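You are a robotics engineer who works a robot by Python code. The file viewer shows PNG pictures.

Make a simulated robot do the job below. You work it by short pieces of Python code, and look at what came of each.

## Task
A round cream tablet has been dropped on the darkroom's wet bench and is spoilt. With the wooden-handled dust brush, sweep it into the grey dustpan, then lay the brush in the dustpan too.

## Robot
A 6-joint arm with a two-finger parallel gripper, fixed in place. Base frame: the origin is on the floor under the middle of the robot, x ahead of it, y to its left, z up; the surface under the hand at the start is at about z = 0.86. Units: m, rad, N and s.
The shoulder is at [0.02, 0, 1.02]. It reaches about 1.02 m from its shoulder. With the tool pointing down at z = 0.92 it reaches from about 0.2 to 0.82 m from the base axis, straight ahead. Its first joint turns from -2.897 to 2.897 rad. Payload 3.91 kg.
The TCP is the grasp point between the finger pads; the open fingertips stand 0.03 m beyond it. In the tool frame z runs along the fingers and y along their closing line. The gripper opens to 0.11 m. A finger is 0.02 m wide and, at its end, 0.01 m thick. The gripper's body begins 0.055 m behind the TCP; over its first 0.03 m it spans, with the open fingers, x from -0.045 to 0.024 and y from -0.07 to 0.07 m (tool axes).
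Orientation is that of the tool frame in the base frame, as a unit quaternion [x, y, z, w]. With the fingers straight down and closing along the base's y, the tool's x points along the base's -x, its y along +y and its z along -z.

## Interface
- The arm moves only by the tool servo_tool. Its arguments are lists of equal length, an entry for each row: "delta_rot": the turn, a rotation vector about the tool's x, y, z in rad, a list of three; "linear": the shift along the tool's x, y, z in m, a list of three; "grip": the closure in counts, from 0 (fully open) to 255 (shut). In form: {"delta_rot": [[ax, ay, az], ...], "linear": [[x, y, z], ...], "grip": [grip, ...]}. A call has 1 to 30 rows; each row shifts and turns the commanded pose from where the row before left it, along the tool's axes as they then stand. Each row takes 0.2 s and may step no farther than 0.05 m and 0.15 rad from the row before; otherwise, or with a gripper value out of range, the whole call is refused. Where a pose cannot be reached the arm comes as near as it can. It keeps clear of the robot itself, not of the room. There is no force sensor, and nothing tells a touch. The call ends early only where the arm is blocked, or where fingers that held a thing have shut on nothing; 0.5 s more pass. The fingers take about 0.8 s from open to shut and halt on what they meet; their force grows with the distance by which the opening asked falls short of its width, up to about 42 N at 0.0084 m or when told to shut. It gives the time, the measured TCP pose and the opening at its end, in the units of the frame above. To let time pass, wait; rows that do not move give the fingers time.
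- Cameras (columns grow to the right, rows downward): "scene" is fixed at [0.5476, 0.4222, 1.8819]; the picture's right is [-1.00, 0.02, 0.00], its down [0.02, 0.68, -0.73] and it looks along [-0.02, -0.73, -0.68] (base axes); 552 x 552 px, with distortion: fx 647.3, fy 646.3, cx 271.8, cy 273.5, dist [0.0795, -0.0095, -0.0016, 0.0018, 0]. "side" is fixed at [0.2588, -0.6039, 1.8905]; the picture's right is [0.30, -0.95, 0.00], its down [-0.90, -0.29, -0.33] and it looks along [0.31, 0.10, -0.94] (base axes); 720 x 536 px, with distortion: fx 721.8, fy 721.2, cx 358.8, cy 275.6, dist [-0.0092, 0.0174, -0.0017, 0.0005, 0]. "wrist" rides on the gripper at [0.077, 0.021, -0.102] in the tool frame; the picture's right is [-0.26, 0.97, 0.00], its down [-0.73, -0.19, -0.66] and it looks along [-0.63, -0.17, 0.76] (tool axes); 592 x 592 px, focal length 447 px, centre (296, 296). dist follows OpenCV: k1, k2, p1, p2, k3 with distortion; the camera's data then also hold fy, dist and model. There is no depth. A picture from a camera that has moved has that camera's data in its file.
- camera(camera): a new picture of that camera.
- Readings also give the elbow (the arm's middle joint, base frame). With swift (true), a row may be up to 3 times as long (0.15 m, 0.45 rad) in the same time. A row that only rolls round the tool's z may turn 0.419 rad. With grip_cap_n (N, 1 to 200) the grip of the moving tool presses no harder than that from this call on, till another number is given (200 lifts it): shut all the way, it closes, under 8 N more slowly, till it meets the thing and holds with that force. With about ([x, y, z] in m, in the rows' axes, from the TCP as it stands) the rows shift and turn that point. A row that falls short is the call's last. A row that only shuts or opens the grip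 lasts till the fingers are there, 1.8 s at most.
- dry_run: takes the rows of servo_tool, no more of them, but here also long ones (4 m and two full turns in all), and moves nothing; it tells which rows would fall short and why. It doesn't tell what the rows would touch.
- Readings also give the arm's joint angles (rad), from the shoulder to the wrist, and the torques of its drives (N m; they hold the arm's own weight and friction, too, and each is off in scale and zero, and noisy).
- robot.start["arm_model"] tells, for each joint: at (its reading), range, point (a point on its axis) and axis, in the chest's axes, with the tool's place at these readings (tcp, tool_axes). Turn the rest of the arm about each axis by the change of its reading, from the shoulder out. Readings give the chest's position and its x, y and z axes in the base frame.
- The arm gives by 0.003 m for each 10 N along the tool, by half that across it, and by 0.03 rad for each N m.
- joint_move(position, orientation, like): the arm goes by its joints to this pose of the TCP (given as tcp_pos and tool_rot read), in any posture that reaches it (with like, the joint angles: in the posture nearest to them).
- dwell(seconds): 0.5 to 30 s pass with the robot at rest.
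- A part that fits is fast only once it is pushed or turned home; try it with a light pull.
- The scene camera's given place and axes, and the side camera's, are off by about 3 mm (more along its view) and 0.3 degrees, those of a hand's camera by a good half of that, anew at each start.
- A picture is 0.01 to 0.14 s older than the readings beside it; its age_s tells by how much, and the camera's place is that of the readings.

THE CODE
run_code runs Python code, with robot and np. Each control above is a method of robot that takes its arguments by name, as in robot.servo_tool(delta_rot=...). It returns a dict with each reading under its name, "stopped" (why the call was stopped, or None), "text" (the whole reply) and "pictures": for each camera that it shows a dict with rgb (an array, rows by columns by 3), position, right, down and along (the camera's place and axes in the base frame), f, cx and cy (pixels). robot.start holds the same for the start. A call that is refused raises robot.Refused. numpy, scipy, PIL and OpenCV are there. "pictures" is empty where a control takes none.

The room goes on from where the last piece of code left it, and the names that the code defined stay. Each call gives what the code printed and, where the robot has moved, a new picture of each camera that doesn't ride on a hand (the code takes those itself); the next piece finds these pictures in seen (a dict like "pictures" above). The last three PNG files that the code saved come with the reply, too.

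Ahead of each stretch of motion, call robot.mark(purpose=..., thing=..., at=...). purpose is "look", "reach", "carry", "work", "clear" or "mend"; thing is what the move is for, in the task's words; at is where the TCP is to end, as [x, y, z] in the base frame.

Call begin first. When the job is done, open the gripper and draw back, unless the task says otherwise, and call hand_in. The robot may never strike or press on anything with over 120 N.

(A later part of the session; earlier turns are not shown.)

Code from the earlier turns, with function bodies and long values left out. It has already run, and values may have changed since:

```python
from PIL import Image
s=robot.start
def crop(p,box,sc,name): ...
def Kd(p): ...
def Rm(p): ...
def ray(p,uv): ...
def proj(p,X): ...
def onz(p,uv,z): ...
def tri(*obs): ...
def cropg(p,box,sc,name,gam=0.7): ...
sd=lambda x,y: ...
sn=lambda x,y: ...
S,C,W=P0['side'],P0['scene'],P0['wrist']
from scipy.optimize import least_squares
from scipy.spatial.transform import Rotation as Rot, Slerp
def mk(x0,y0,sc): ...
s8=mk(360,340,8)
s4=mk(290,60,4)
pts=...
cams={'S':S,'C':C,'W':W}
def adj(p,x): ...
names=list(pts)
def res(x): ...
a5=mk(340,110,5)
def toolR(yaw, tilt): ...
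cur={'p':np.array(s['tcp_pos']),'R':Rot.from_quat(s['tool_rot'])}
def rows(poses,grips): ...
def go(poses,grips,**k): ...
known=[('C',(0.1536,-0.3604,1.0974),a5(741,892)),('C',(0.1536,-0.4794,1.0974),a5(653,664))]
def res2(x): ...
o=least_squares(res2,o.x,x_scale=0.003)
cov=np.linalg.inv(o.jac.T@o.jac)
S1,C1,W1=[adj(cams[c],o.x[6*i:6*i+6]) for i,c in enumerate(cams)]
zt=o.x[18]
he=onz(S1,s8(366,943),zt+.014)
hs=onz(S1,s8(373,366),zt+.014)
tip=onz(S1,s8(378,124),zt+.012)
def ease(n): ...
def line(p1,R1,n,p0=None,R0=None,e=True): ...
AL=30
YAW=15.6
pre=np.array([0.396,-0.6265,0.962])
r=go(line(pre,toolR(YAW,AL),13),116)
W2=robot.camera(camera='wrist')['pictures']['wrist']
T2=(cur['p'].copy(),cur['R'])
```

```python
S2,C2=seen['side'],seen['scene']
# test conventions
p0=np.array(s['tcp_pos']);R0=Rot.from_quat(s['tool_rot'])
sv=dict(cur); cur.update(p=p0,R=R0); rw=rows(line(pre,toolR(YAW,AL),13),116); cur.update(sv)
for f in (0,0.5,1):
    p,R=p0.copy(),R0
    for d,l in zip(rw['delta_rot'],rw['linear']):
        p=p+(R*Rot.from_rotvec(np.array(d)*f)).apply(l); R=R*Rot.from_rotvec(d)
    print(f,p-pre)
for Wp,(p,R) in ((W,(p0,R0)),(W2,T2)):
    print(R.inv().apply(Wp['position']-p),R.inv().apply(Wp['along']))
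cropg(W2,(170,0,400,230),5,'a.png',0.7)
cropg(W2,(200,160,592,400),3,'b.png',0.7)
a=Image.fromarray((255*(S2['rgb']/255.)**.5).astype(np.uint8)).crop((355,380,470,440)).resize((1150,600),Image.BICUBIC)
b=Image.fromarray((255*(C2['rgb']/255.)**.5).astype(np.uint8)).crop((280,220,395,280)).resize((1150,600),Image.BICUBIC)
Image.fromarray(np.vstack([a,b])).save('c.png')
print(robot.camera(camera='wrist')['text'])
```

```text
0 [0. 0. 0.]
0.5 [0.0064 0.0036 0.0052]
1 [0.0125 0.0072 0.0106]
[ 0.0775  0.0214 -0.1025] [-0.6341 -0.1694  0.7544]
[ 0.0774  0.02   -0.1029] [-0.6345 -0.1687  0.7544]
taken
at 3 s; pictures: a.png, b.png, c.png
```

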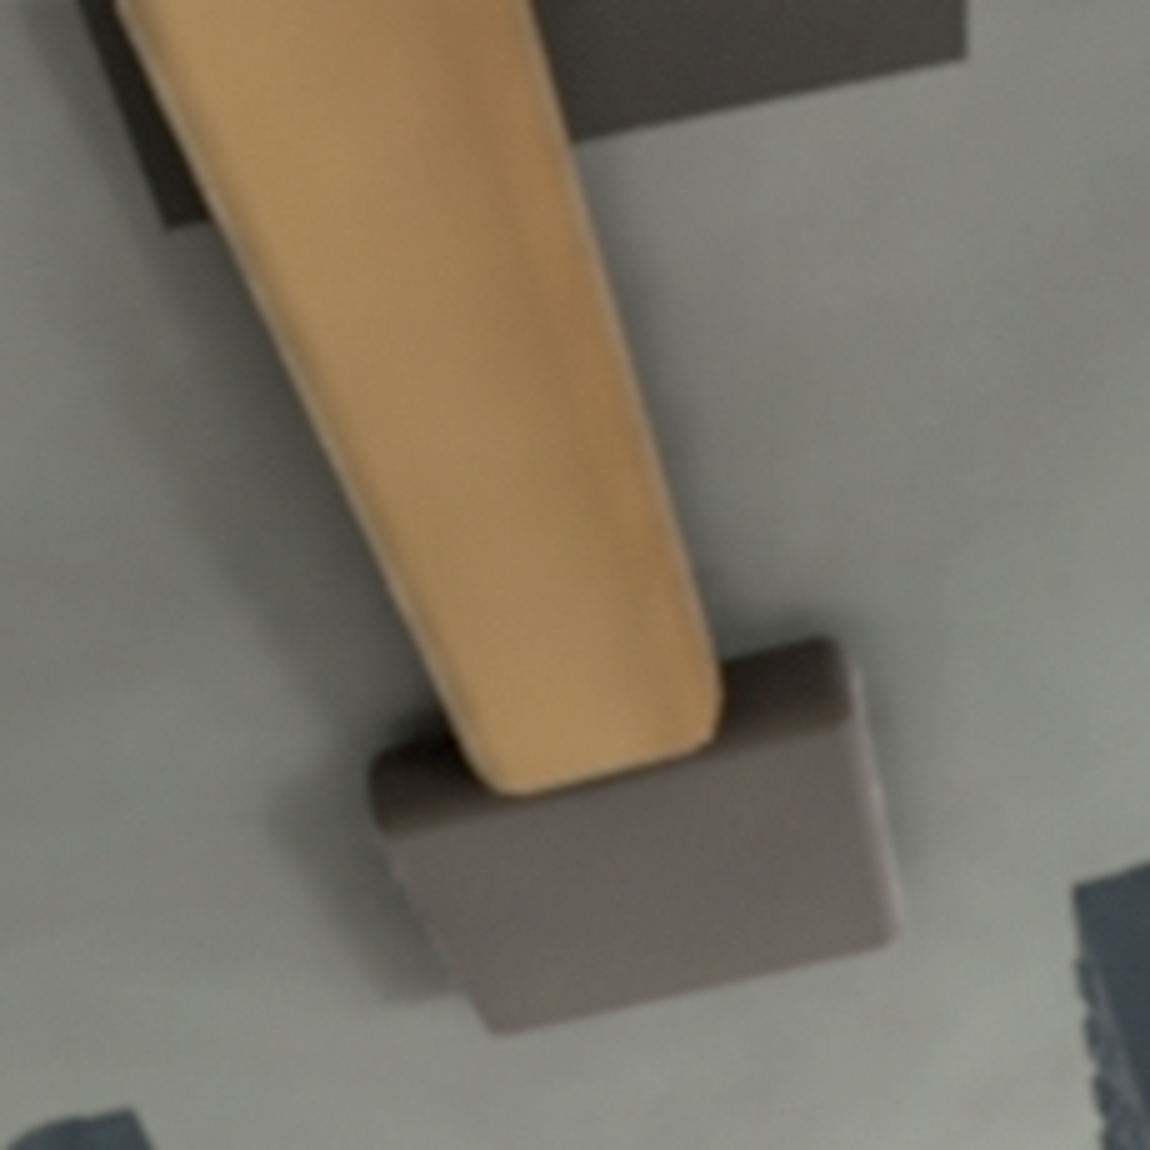

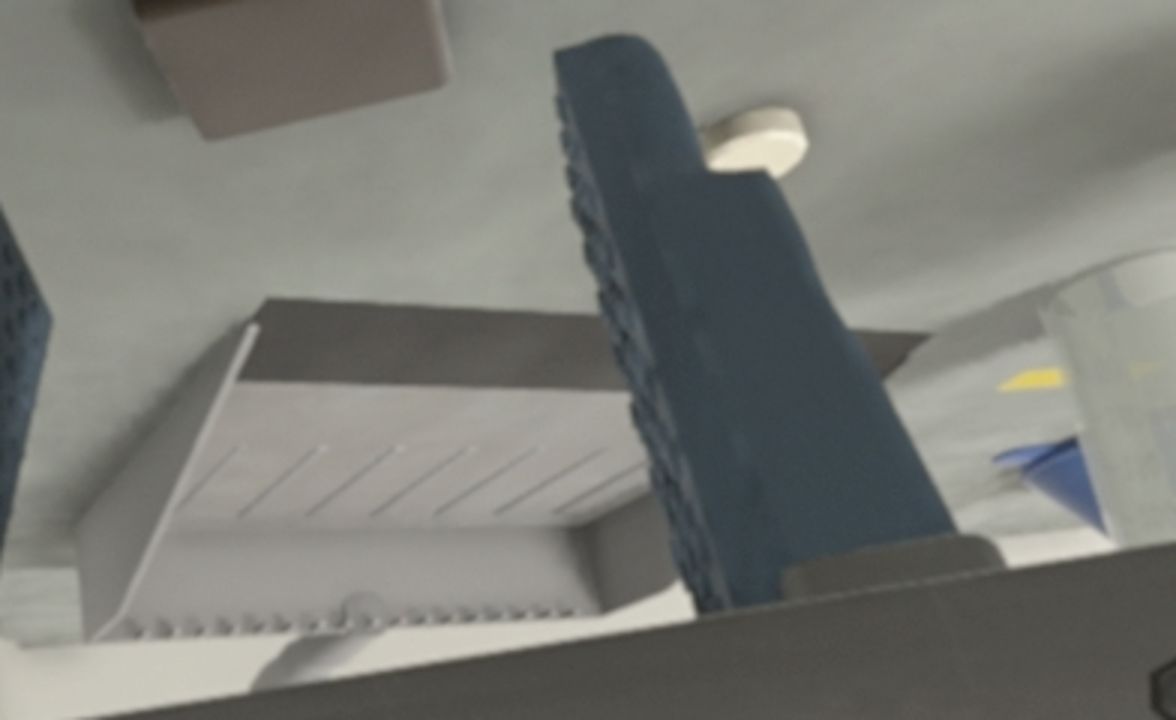

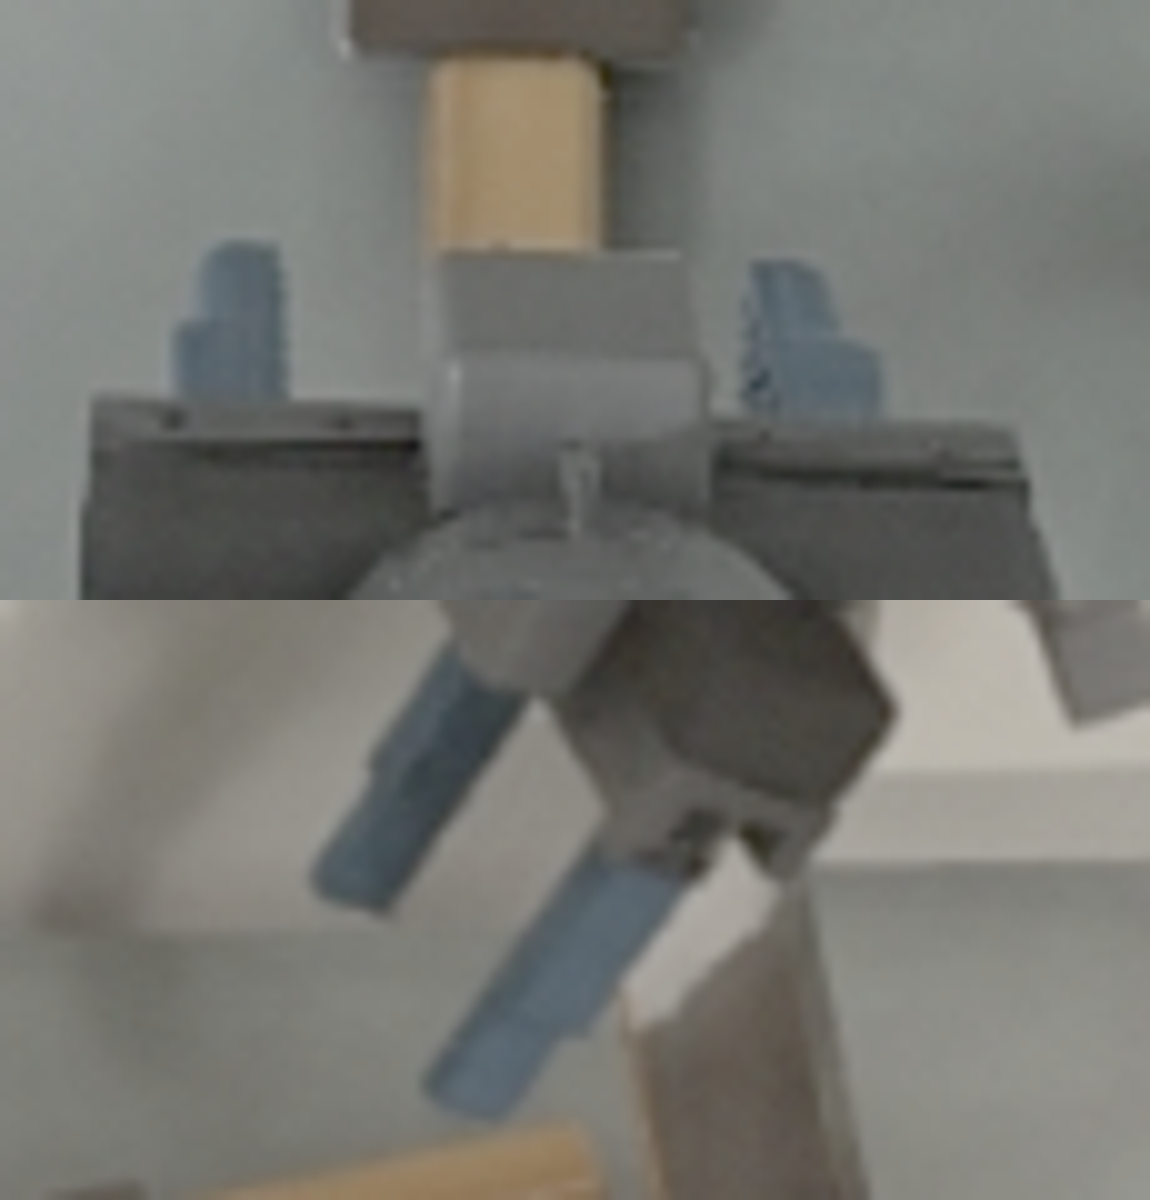

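```python
wa=mk(170,0,5); wb=mk(200,160,3); w2=mk(0,0,2); s10=mk(355,380,10); c10=mk(280,160,10)
pts['ka'][1]['W2']=wa(967,58)
pts['kc']=(1,{'S':s8(472,711),'W2':wa(167,229)})
pts['t1b'][1]['W2']=w2(1142,97)
pts['lipR'][1]['W2']=wb(267,298)
pts['lipL']=(1,{'S':s4(53,586),'W2':wb(934,335)})
pts['crestR'][1]['W2']=wb(236,380)
pts['backR'][1]['W2']=wb(85,640)
pts['backL'][1]['W2']=wb(604,614)
pts['y2b'][1]['W2']=wb(995,390)
pts['h1'][1]['W2']=wa(897,943)
pts['h2'][1]['W2']=wa(492,1038)
pts['h3'][1]['W2']=wa(381,840)
pts['h4'][1]['W2']=wa(855,715)
wr={'W':W,'W2':W2}
fing=[('W2',T2,.0602,(1,1),wb(556,51)),('W2',T2,.0602,(1,-1),wa(132,1108)),('W2',T2,.0602,(-1,-1),wb(51,318)),
('S',T2,.0602,(-1,1),s10(278,243)),('S',T2,.0602,(-1,-1),s10(752,260)),('C',T2,.0602,(-1,-1),c10(316,890)),('C',T2,.0602,(1,-1),c10(388,914)),
('C',(p0,R0),.11,(0,-1),a5(653,664))]
def adjw(p,x,n):
    M=Rm(p).T
    return adj(p,np.r_[M@x[:3]+n[:3],M@x[3:]+n[3:]])
def bundle():
    names=list(pts); nw=len(wr)
    allc={'S':S,'C':C,**wr}
    X0=np.array([tri(*[(allc[c],uv) for c,uv in pts[n][1].items()])[0] for n in names])
    def cs_(x):
        cs={'S':adj(S,x[:6]),'C':adj(C,x[6:12])}
        for i,k in enumerate(wr): cs[k]=adjw(wr[k],x[12:18],x[21+6*i:27+6*i])
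        return cs
    def f(x,v=False):
        cs=cs_(x); r=[]
        for i,k in enumerate((1,1,.55)): r+=list(x[6*i:6*i+3]/(0.003*k))+list(x[6*i+3:6*i+6]/(0.0052*k))
        r+=[(x[19]-.03)/.001,(x[20]-.01)/.001]
        for i in range(nw): r+=list(x[21+6*i:24+6*i]/.0005)+list(x[24+6*i:27+6*i]/.001)
        X=x[21+6*nw:].reshape(-1,3)
        for n,Xi in zip(names,X):
            for c,uv in pts[n][1].items():
                e=proj(cs[c],Xi)[0]-uv; r+=list(e/(0.4 if pts[n][0] else 0.9))
                if v and np.abs(e).max()>1.2: print('res',n,c,e)
            if pts[n][0]: r.append((Xi[2]-x[18])/0.0003)
        for c,(p,R),g,(a,b),uv in fing:
            e=proj(cs[c],p+R.apply([a*x[20],b*g/2,x[19]]))[0]-uv; r+=list(e/(1.5 if c[0]=='W' else .7))
            if v: print('fing',c,e)
        return np.array(r)
    o=least_squares(f,np.r_[np.zeros(18),.863,.03,.01,np.zeros(6*nw),X0.ravel()],x_scale=.003)
    f(o.x,True); cov=np.linalg.inv(o.jac.T@o.jac)
    print(o.cost,o.x[:18].reshape(3,6),o.x[18:21],'sd z',np.sqrt(cov[18,18]))
    return o.x,cs_(o.x),dict(zip(names,o.x[21+6*nw:].reshape(-1,3)))
bx,CS,PT=bundle(); zt=bx[18]; S1,C1=CS['S'],CS['C']
for n in PT:
    if not pts[n][0] or 'lip' in n: print(n,PT[n])
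he=onz(S1,s8(366,943),zt+.012); hs=onz(S1,s8(373,366),zt+.012); tip=onz(S1,s8(378,124),zt+.010)
print(he,hs,tip,np.degrees(np.arctan2(*(tip-he)[[1,0]])))
print('handle top at head',tri((S1,s8(373,368)),(CS['W2'],wa(605,772))))
print('head bottom',tri((S1,s8(243,360)),(CS['W2'],wa(835,635))),tri((S1,s8(505,368)),(CS['W2'],wa(372,757))))
```

```text
res crestR S [-1.2433  0.0021]
fing W2 [-3.4998  0.4158]
fing W2 [ 1.5529 -0.5583]
fing W2 [2.3028 0.6241]
fing S [0.6941 0.3837]
fing S [-0.6267  0.2242]
fing C [0.2014 1.2439]
fing C [-0.0883  0.6128]
fing C [ 0.2242 -0.318 ]
31.86840369920619 [[ 0.      0.0004 -0.002   0.0002  0.0004  0.0009]
 [-0.0015  0.0008  0.0009  0.0068 -0.0007 -0.0065]
 [ 0.0009 -0.0018  0.0039  0.0029  0.0021 -0.0013]] [0.862  0.0283 0.0096] sd z 0.0009030785888474478
lipR [ 0.6022 -0.6044  0.862 ]
backR [ 0.8044 -0.6736  0.9071]
backL [ 0.8809 -0.4456  0.9079]
hole [ 0.9481 -0.5952  0.9229]
crestR [ 0.644  -0.6135  0.8682]
crestL [ 0.7179 -0.3938  0.8735]
floorR [ 0.8007 -0.6642  0.8703]
tablet [ 0.5383 -0.4981  0.869 ]
h1 [ 0.4934 -0.5757  0.872 ]
h2 [ 0.5065 -0.6211  0.8717]
h3 [ 0.4658 -0.632   0.8733]
h4 [ 0.4524 -0.5868  0.8735]
lipL [ 0.6804 -0.3772  0.8621]
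[ 0.3616 -0.6371  0.874 ] [ 0.4574 -0.6099  0.874 ] [ 0.5    -0.5983  0.872 ] 15.642264132519324
handle top at head (array([ 0.4571, -0.6102,  0.8741]), [0.0002, 0.0002])
head bottom (array([ 0.4534, -0.5872,  0.8632]), [0.0003, 0.0003]) (array([ 0.4663, -0.6323,  0.8632]), [0.0002, 0.0002])
at 3 s; pictures: none, as the robot has not moved
```

```python
w=robot.camera(camera='wrist'); q=w['pictures']['wrist']
print(w['taken'],q['position'],W2['position'],q['along'])
am=s['arm_model']
def fk(qj):
    p=np.array(am['tcp']);R=Rot.from_matrix(np.array(am['tool_axes']).T)
    for i in range(6,-1,-1):
        Q=Rot.from_rotvec(np.array(am['axis'][i])*(qj[i]-am['at'][i])); c=np.array(am['point'][i])
        p=c+Q.apply(p-c);R=Q*R
    return p+np.array([0,0,1.02]),R
print(fk(r['joint angles'])[0],r['tcp_pos'],pre)
print(fk(s['joint angles'])[0],s['tcp_pos'])
```

```text
[ 0.2779 -0.6358  1.0124] [ 0.2779 -0.6358  1.0124] [ 0.938   0.0897 -0.335 ]
[ 0.3976 -0.6236  0.9618] [0.3974, -0.6228, 0.9621] [ 0.396  -0.6265  0.962 ]
[ 0.1538 -0.4238  1.1271] [0.1536, -0.4244, 1.1274]
at 3 s; pictures: none, as the robot has not moved
```

```python
G=np.array([0.4095,-0.6225,0.8947])
robot.mark(purpose='reach',thing='wooden-handled dust brush',at=G.tolist())
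r=go(line(G,toolR(YAW,AL),7),116)
W3=robot.camera(camera='wrist')['pictures']['wrist']; T3=(cur['p'].copy(),cur['R'])
cropg(W3,(0,0,592,592),2,'a.png',0.8)
print(fk(r['joint angles'])[0], W3['position']-cur['R'].apply([0.0774,0.0207,-0.1025]))
```

```text
time: 4.9
tcp_pos: [0.4079, -0.625, 0.904]
tool_rot: [-0.135, 0.955, 0.026, 0.262]
finger_gap: 0.0597
joint angles: [1.154, 1.052, 0.0, 0.894, 0.574, 1.162, -1.66]
joint torques: [1.65, -15.75, -1.02, -2.43, -1.57, -0.43, 0.32]
elbow: [0.1641, -0.321, 1.253]
joints allow a turn about the tool's z of: [4.538, -1.222]
chest position: [-0.0008, -0.0, 1.02]
chest axes: [[1.0, 0.0, 0.0003], [0.0, 1.0, -0.0006], [-0.0003, 0.0006, 1.0]]
err [-0.0016 -0.0025  0.0093] [ 0.0168 -0.009  -0.0131]
[ 0.4085 -0.6252  0.9029] [ 0.4091 -0.6242  0.9043]
at 5 s; pictures: scene, side, a.png
```

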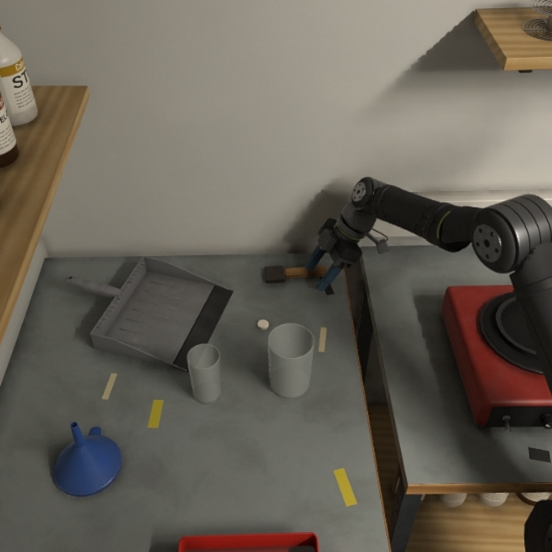

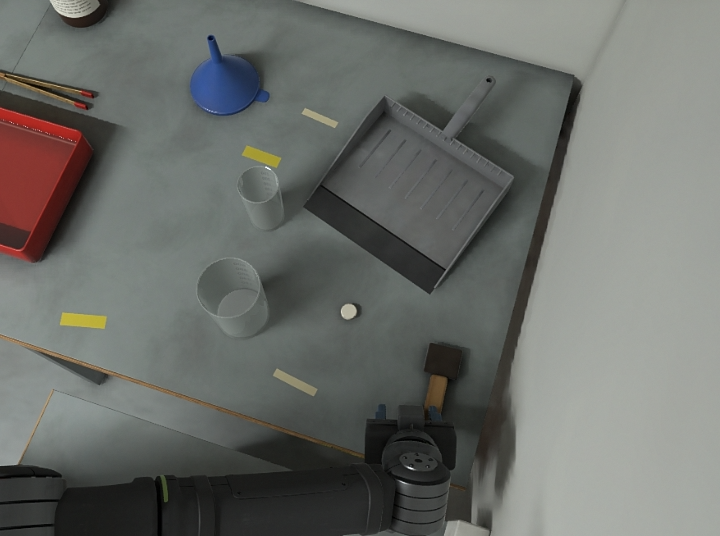

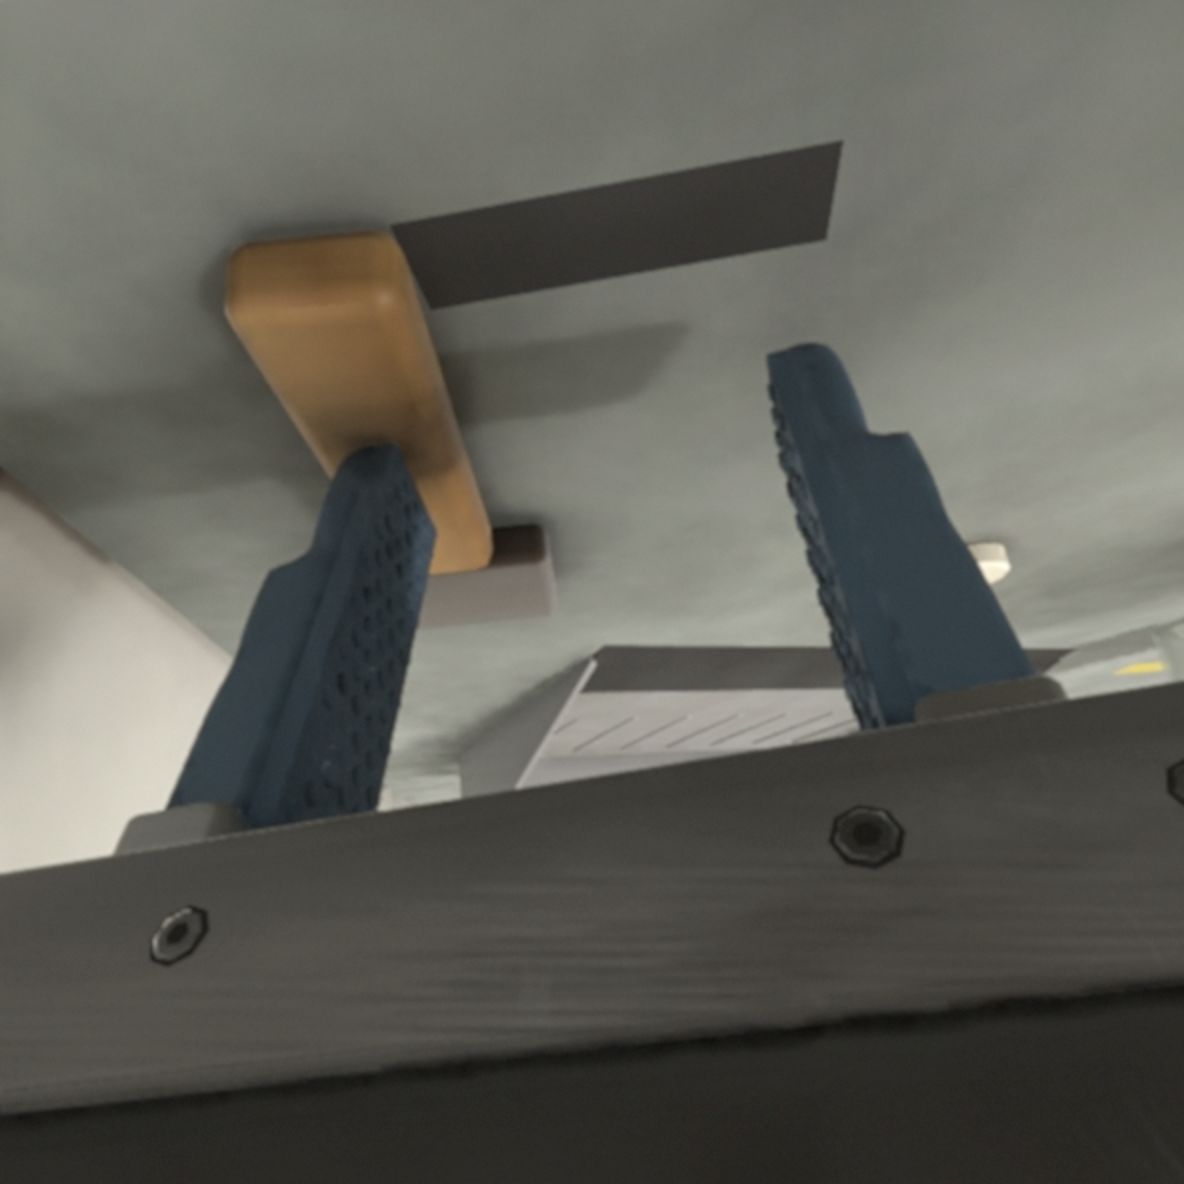

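```python
S3,C3=seen['side'],seen['scene']
cropg(S3,(400,330,480,430),10,'a.png',0.5)
cropg(C3,(250,170,420,310),7,'b.png',0.5)
cropg(W3,(100,50,440,330),3,'c.png',0.7)
```

```text
at 5 s; pictures: a.png, b.png, c.png
```

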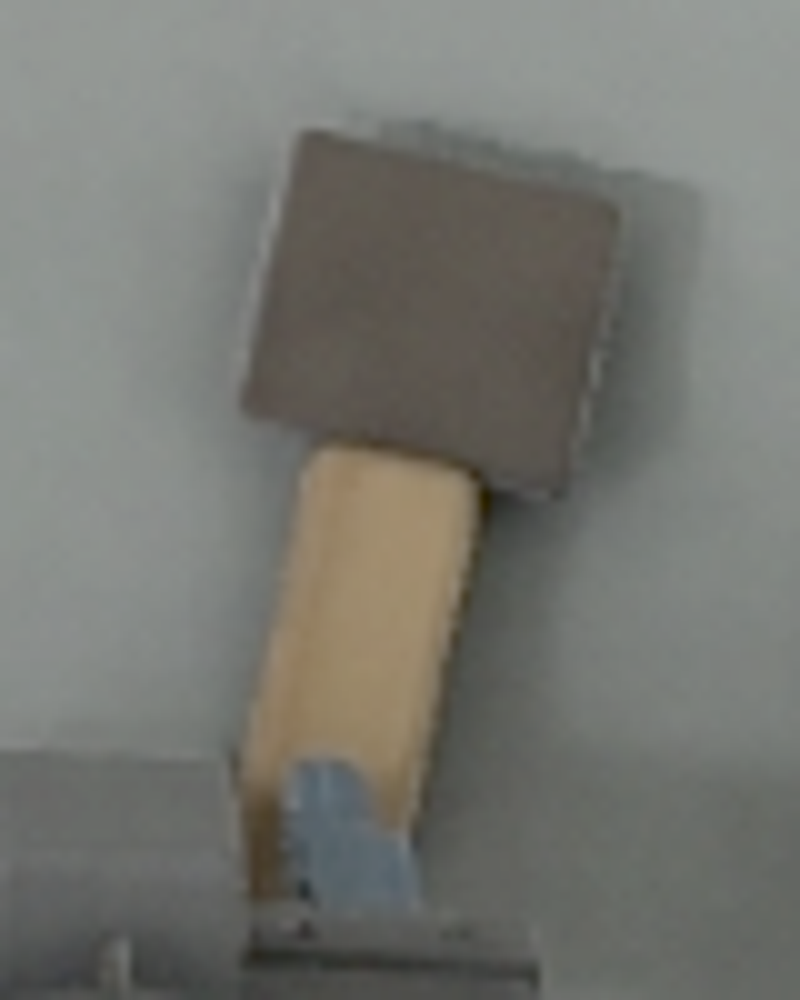

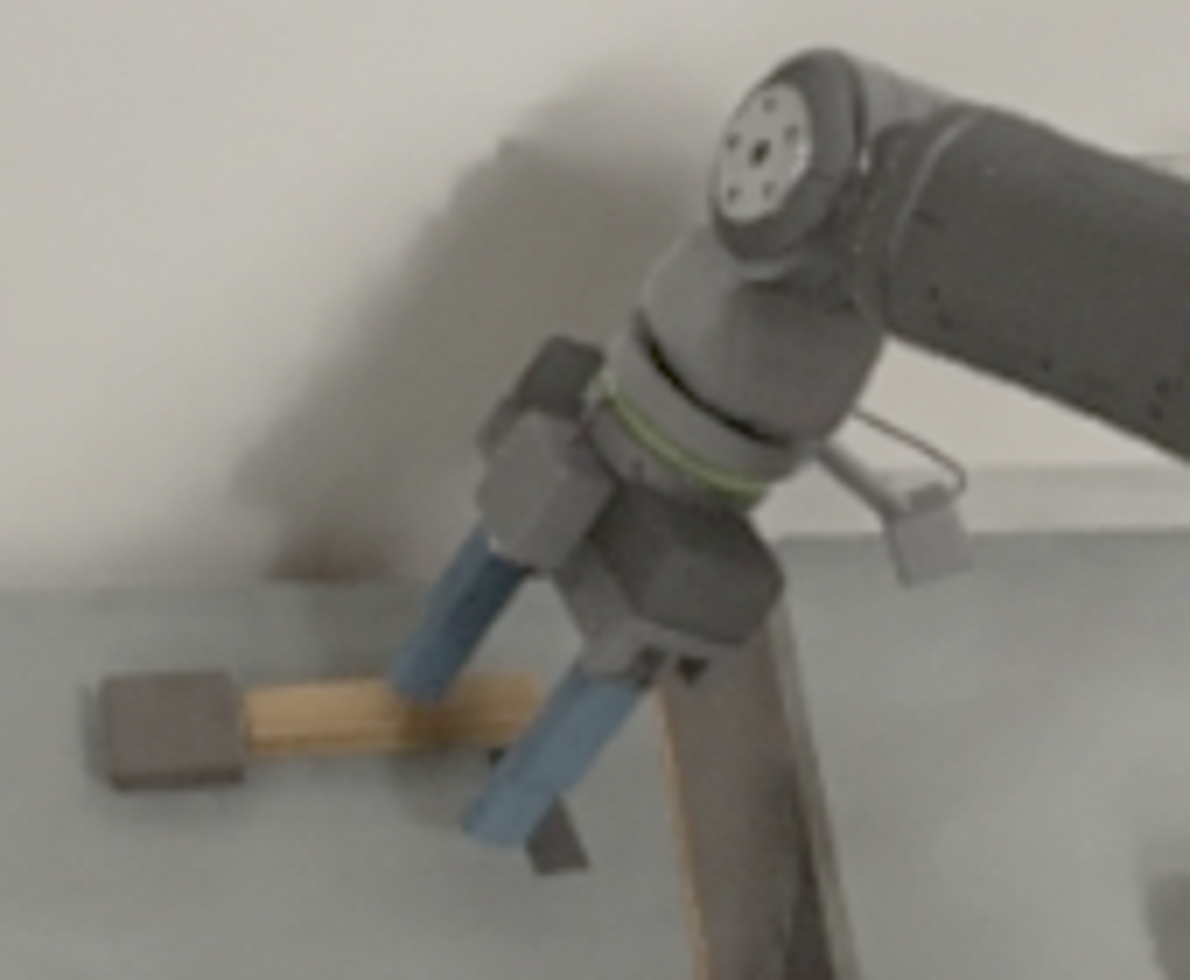

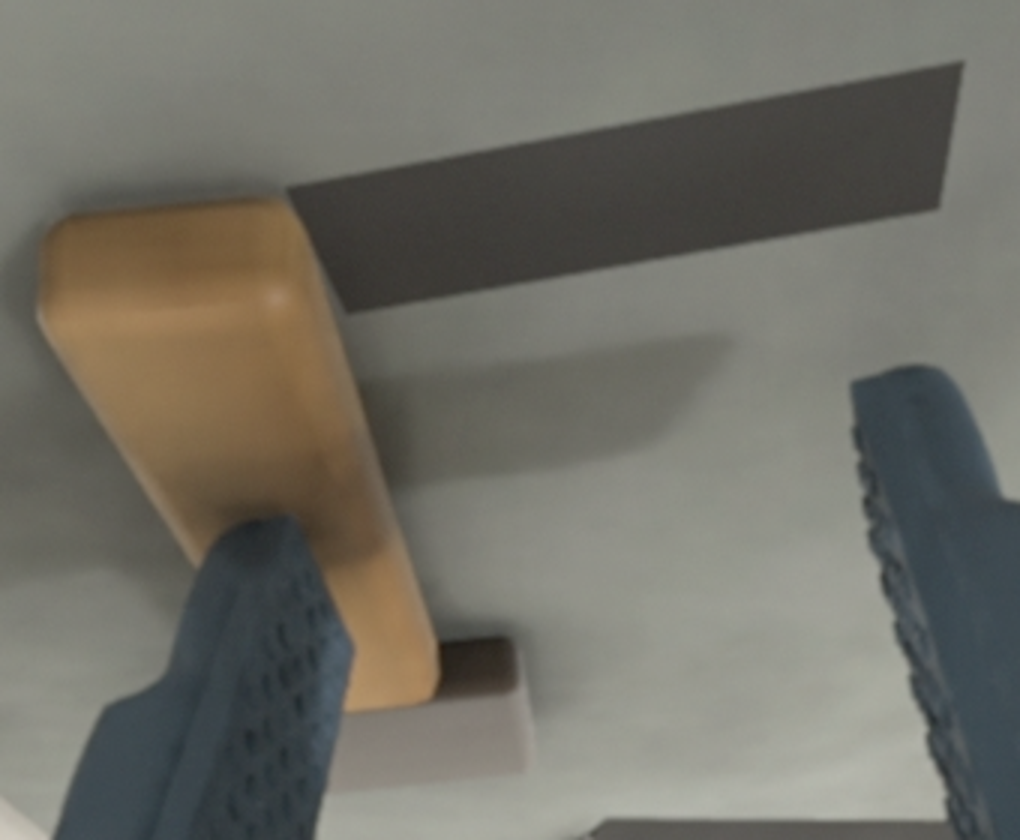

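```python
wc=mk(100,50,3); sa=mk(400,330,10); cb=mk(250,170,7)
wr['W3']=W3
pts['ka'][1]['W3']=wc(940,209); pts['kb'][1]['W3']=wc(965,61); pts['kc'][1]['W3']=wc(345,314)
pts['kd']=(1,{'S':s8(462,816),'W3':wc(286,188)})
pts['lipR'][1]['W3']=w2(604,646); pts['lipL'][1]['W3']=w2(1074,649)
pts['crestR'][1]['W3']=w2(580,692)
bx,CS,PT=bundle(); zt=bx[18]; S1,C1=CS['S'],CS['C']
for n in('crestR','lipR','lipL','tablet'): print(n,PT[n])
tip=onz(S1,sa(462,167),zt+.011); hs=onz(S1,sa(400,457),zt+.012); he=onz(CS['W3'],wc(172,205),zt+.0005)
print(he,hs,tip,np.linalg.norm((tip-he)[:2]),np.degrees(np.arctan2(*(tip-he)[[1,0]])))
for a,b in(((298,128),(238,412)),((626,205),(568,494))):
    d=onz(S1,sa(*a),zt+.011)-onz(S1,sa(*b),zt+.011); print(np.degrees(np.arctan2(d[1],d[0])))
print('finger corner',T3[0]+T3[1].apply([0.01,-0.034,0.03]))
print('duct front',tri((S1,(457.6,519.6)),(C1,(369.6,203.6))),'back',tri((S1,(489.2,530)),(C1,a5(143,418))),'bottom',tri((S1,(447,520.6)),(C1,a5(130,635))))
print('wall/bench', onz(S1,(574,75),zt), onz(S1,(465,490),zt))
print('body corners', tri((S1,s10(1018,428)),(C1,(327,207))))
```

```text
res crestR S [-1.7332 -0.0846]
fing W2 [-3.4168  0.3689]
fing W2 [ 1.5076 -0.5292]
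fing W2 [2.2688 0.6536]
fing S [0.7204 0.3998]
fing S [-0.5933  0.2391]
fing C [0.2129 1.2308]
fing C [-0.0811  0.5989]
fing C [ 0.2569 -0.3171]
36.799052702385744 [[-0.0001  0.0003 -0.0023  0.0004  0.0002  0.0009]
 [-0.0013  0.0009  0.0009  0.0069 -0.0006 -0.0066]
 [ 0.0005 -0.0019  0.0038  0.0023  0.0028 -0.0008]] [0.8619 0.0284 0.0096] sd z 0.0008513993638764886
crestR [ 0.6439 -0.6127  0.8682]
lipR [ 0.6022 -0.6042  0.8619]
lipL [ 0.6806 -0.3773  0.8619]
tablet [ 0.5383 -0.4981  0.8689]
[ 0.3894 -0.6571  0.8624] [ 0.4857 -0.6509  0.8739] [ 0.5293 -0.648   0.8729] 0.14025809106760348 3.728941783820647
4.395452218825271
4.121192990170365
finger corner [ 0.4237 -0.6565  0.8738]
duct front (array([ 0.2985, -0.709 ,  1.0176]), [0.0001, 0.0001]) back (array([ 0.2976, -0.7458,  1.0188]), [0.0011, 0.0011]) bottom (array([ 0.2977, -0.7079,  0.9241]), [0.0001, 0.0001])
wall/bench [ 1.0432 -0.7281  0.8619] [ 0.346  -0.7275  0.8619]
body corners (array([ 0.3986, -0.6761,  1.0373]), [0.003, 0.003])
at 5 s; pictures: none, as the robot has not moved
```

```python
# chain the commanded pose
Rg=toolR(YAW,AL)
cmd={'p':pre+Rg.apply(T2[1].inv().apply(G-T2[0])),'R':Rg*T2[1].inv()*Rg}
print(cmd['p'])
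meas={}
def go(poses,grips,**k):
    r=robot.servo_tool(**rows(poses,grips),**k)
    cur['p'],cur['R']=poses[-1][0].copy(),poses[-1][1]   # cur = commanded pose
    meas['p']=np.array(r['tcp_pos']);meas['R']=Rot.from_quat(r['tool_rot'])
    print(r['stopped'],'t',r['time'],r['tcp_pos'],'gap',r['finger_gap'],r['joint angles'],r['joint torques'])
    print('err',meas['p']-cur['p'],(cur['R'].inv()*meas['R']).as_rotvec(),'fk',fk(r['joint angles'])[0])
    return r
cur.update(cmd)
YAW=4.0
top=np.array([0.434,-0.654,0.928])
robot.mark(purpose='mend',thing='wooden-handled dust brush',at=top.tolist())
a=cur['p'].copy(); Ra=cur['R']
ps=[(a+[0,0,.006],Ra),(a+[0,0,.015],Ra),(a+[0,0,.023],Ra)]
ps+=line(top,toolR(YAW,AL),5,p0=ps[-1][0],R0=Ra)
r=go(ps,116)
W4=robot.camera(camera='wrist')['pictures']['wrist']
cropg(W4,(0,0,592,592),2,'a.png',0.8)
```

```text
[ 0.408  -0.6262  0.8946]
None t 6.9 [0.4343, -0.6523, 0.9271] gap 0.0602 [1.129, 1.079, 0.0, 0.775, 0.539, 1.148, -1.395] [1.14, -30.93, -1.26, -9.88, 0.21, 0.11, 0.05]
err [ 0.0003  0.0017 -0.0009] [-0.0074 -0.001  -0.0048] fk [ 0.4349 -0.6529  0.9266]
at 7 s; pictures: scene, side, a.png
```

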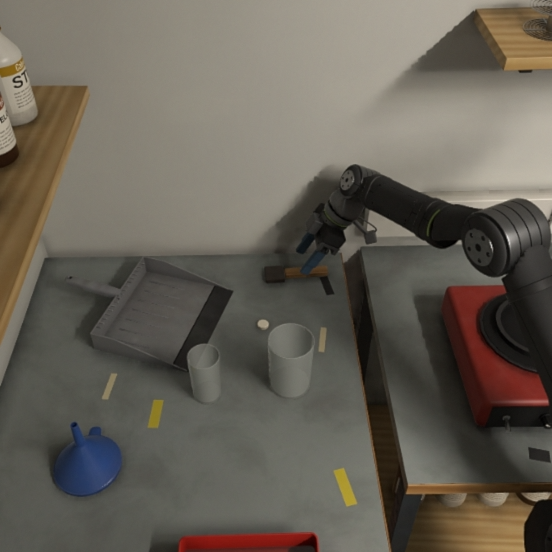

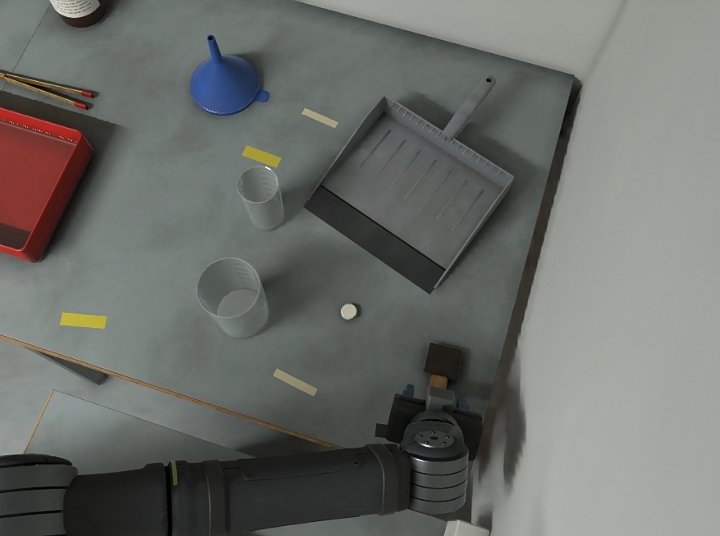

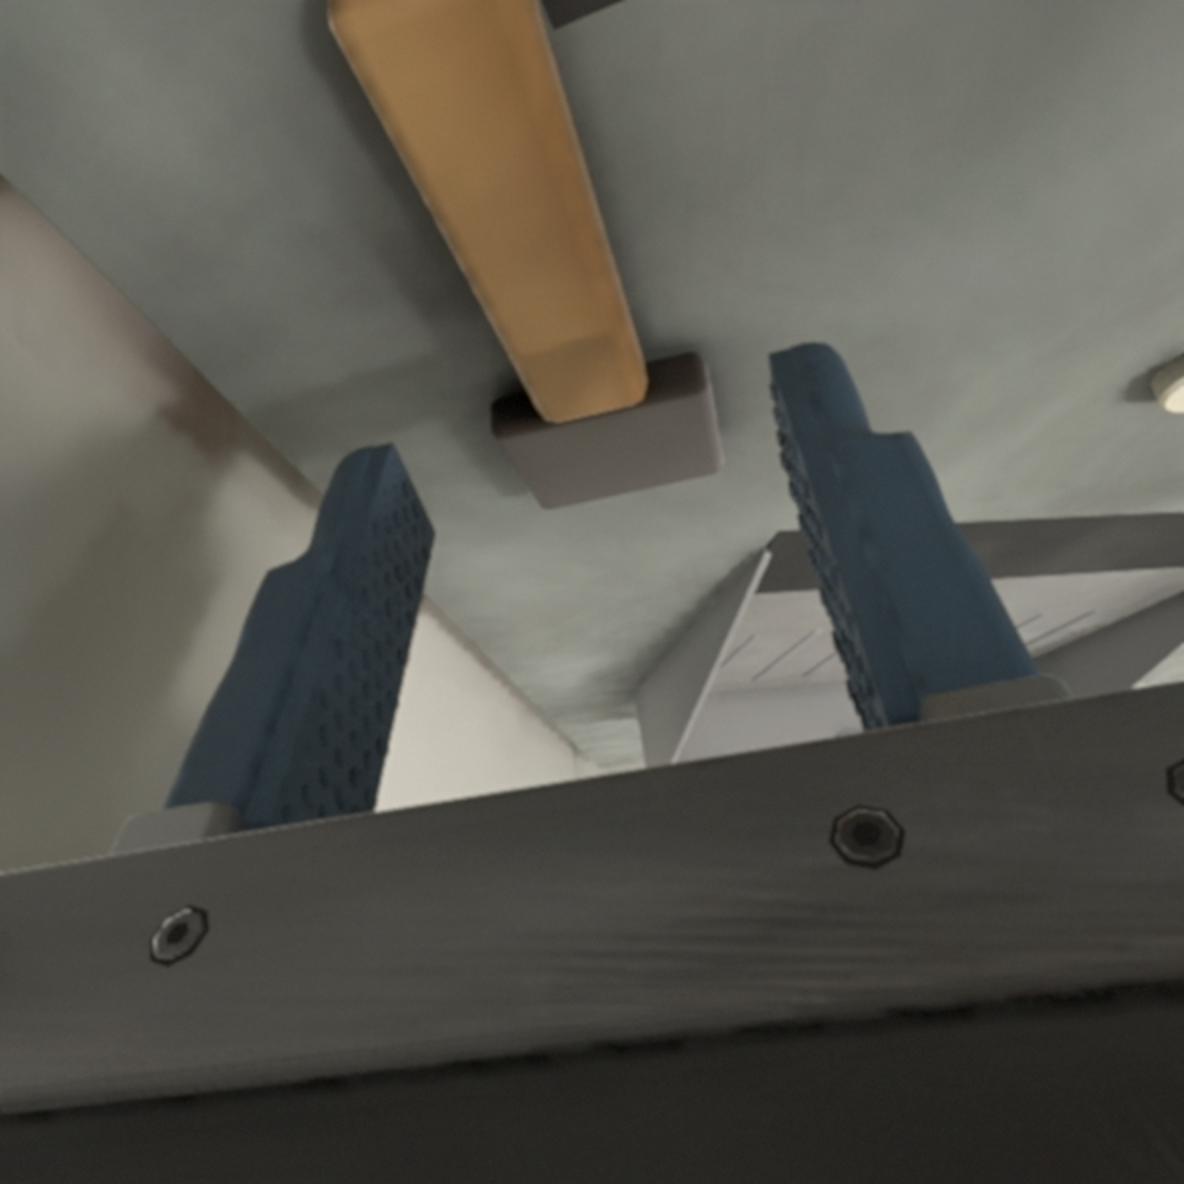

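```python
G=np.array([0.4385,-0.6545,0.8946])
robot.mark(purpose='reach',thing='wooden-handled dust brush',at=G.tolist())
r=go(line(G,toolR(YAW,AL),5),116)
W5=robot.camera(camera='wrist')['pictures']['wrist']; T5=(meas['p'].copy(),meas['R'])
cropg(W5,(0,0,592,592),2,'a.png',0.8)
```

```text
None t 8.3 [0.439, -0.6537, 0.8948] gap 0.0602 [1.126, 1.122, 0.0, 0.778, 0.552, 1.105, -1.421] [0.95, -31.78, -1.01, -9.27, 0.22, 0.03, 0.05]
err [0.0005 0.0008 0.0002] [-0.0074 -0.001  -0.0048] fk [ 0.4384 -0.6546  0.8942]
at 8 s; pictures: scene, side, a.png
```

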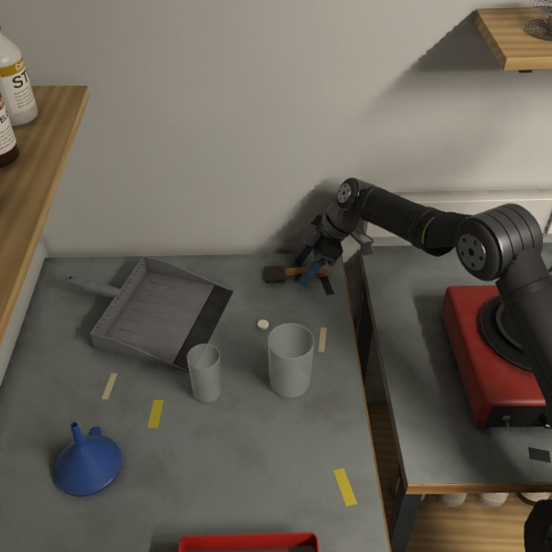

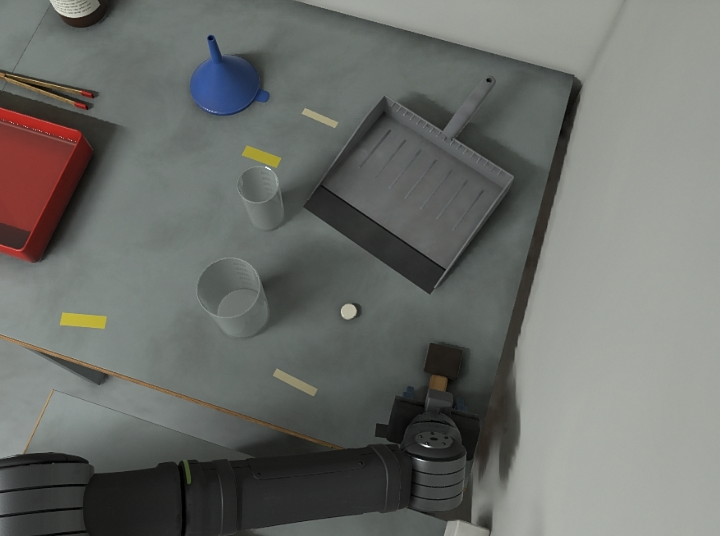

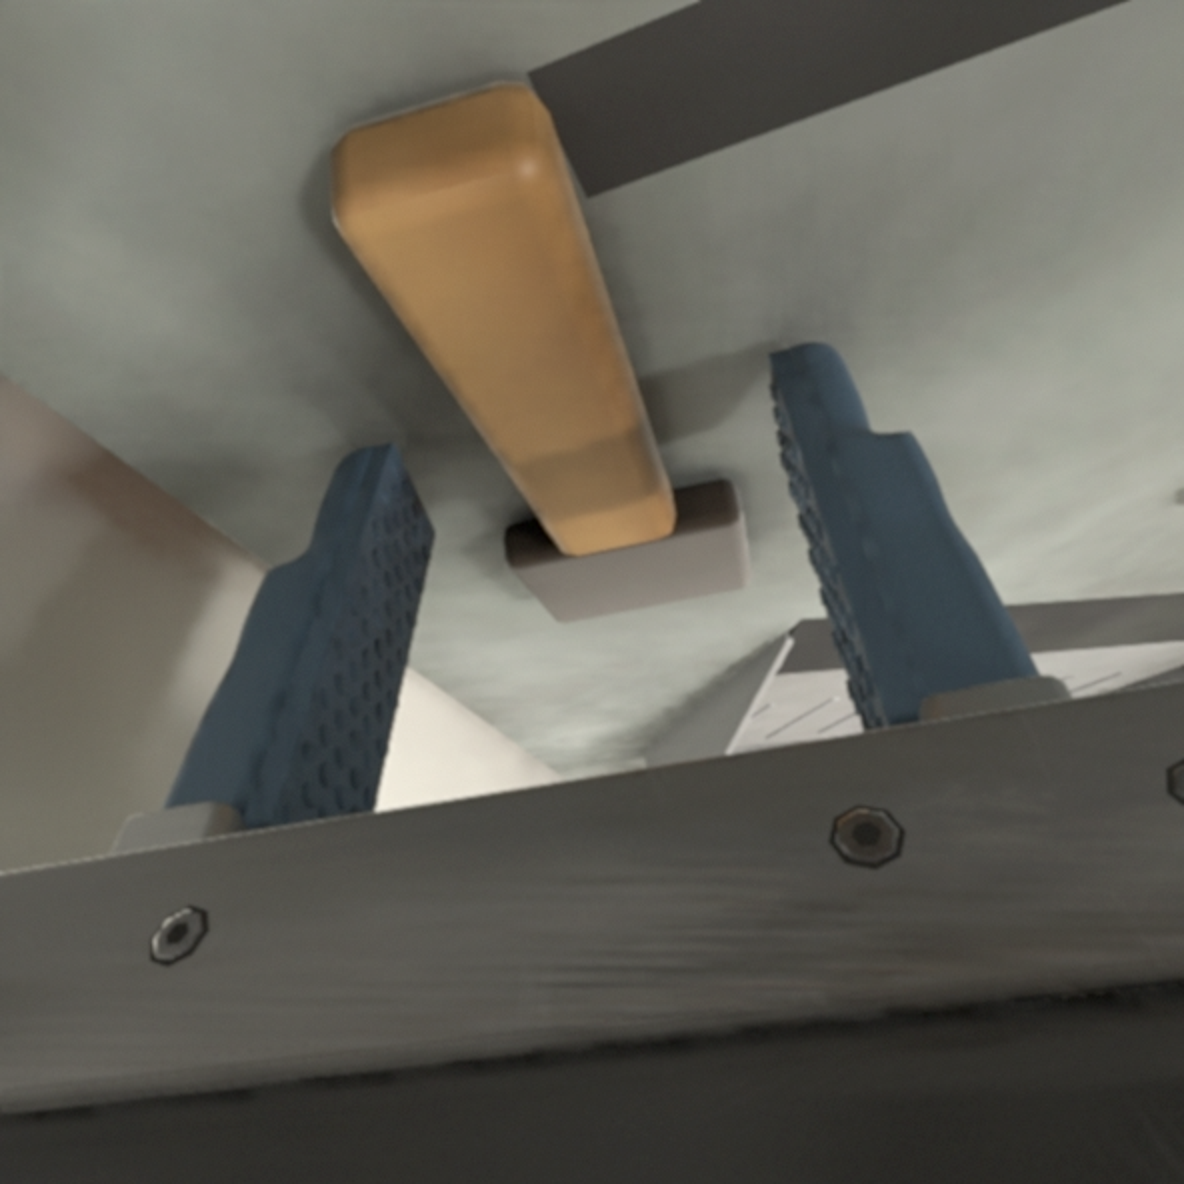

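```python
r=go([(cur['p'],cur['R'])],255,grip_cap_n=30)
W6=robot.camera(camera='wrist')['pictures']['wrist']; T6=(meas['p'].copy(),meas['R']); Gc=(cur['p'].copy(),cur['R'])
cropg(W6,(0,0,592,592),2,'a.png',0.8)
```

```text
None t 10.3 [0.4379, -0.6533, 0.8939] gap 0.0229 [1.124, 1.119, 0.0, 0.784, 0.552, 1.101, -1.419] [1.43, -31.48, -1.01, -9.77, 0.24, 0.09, 0.03]
err [-0.0006  0.0012 -0.0007] [-0.0025 -0.0028 -0.002 ] fk [ 0.4391 -0.6531  0.8941]
at 10 s; pictures: scene, side, a.png
```

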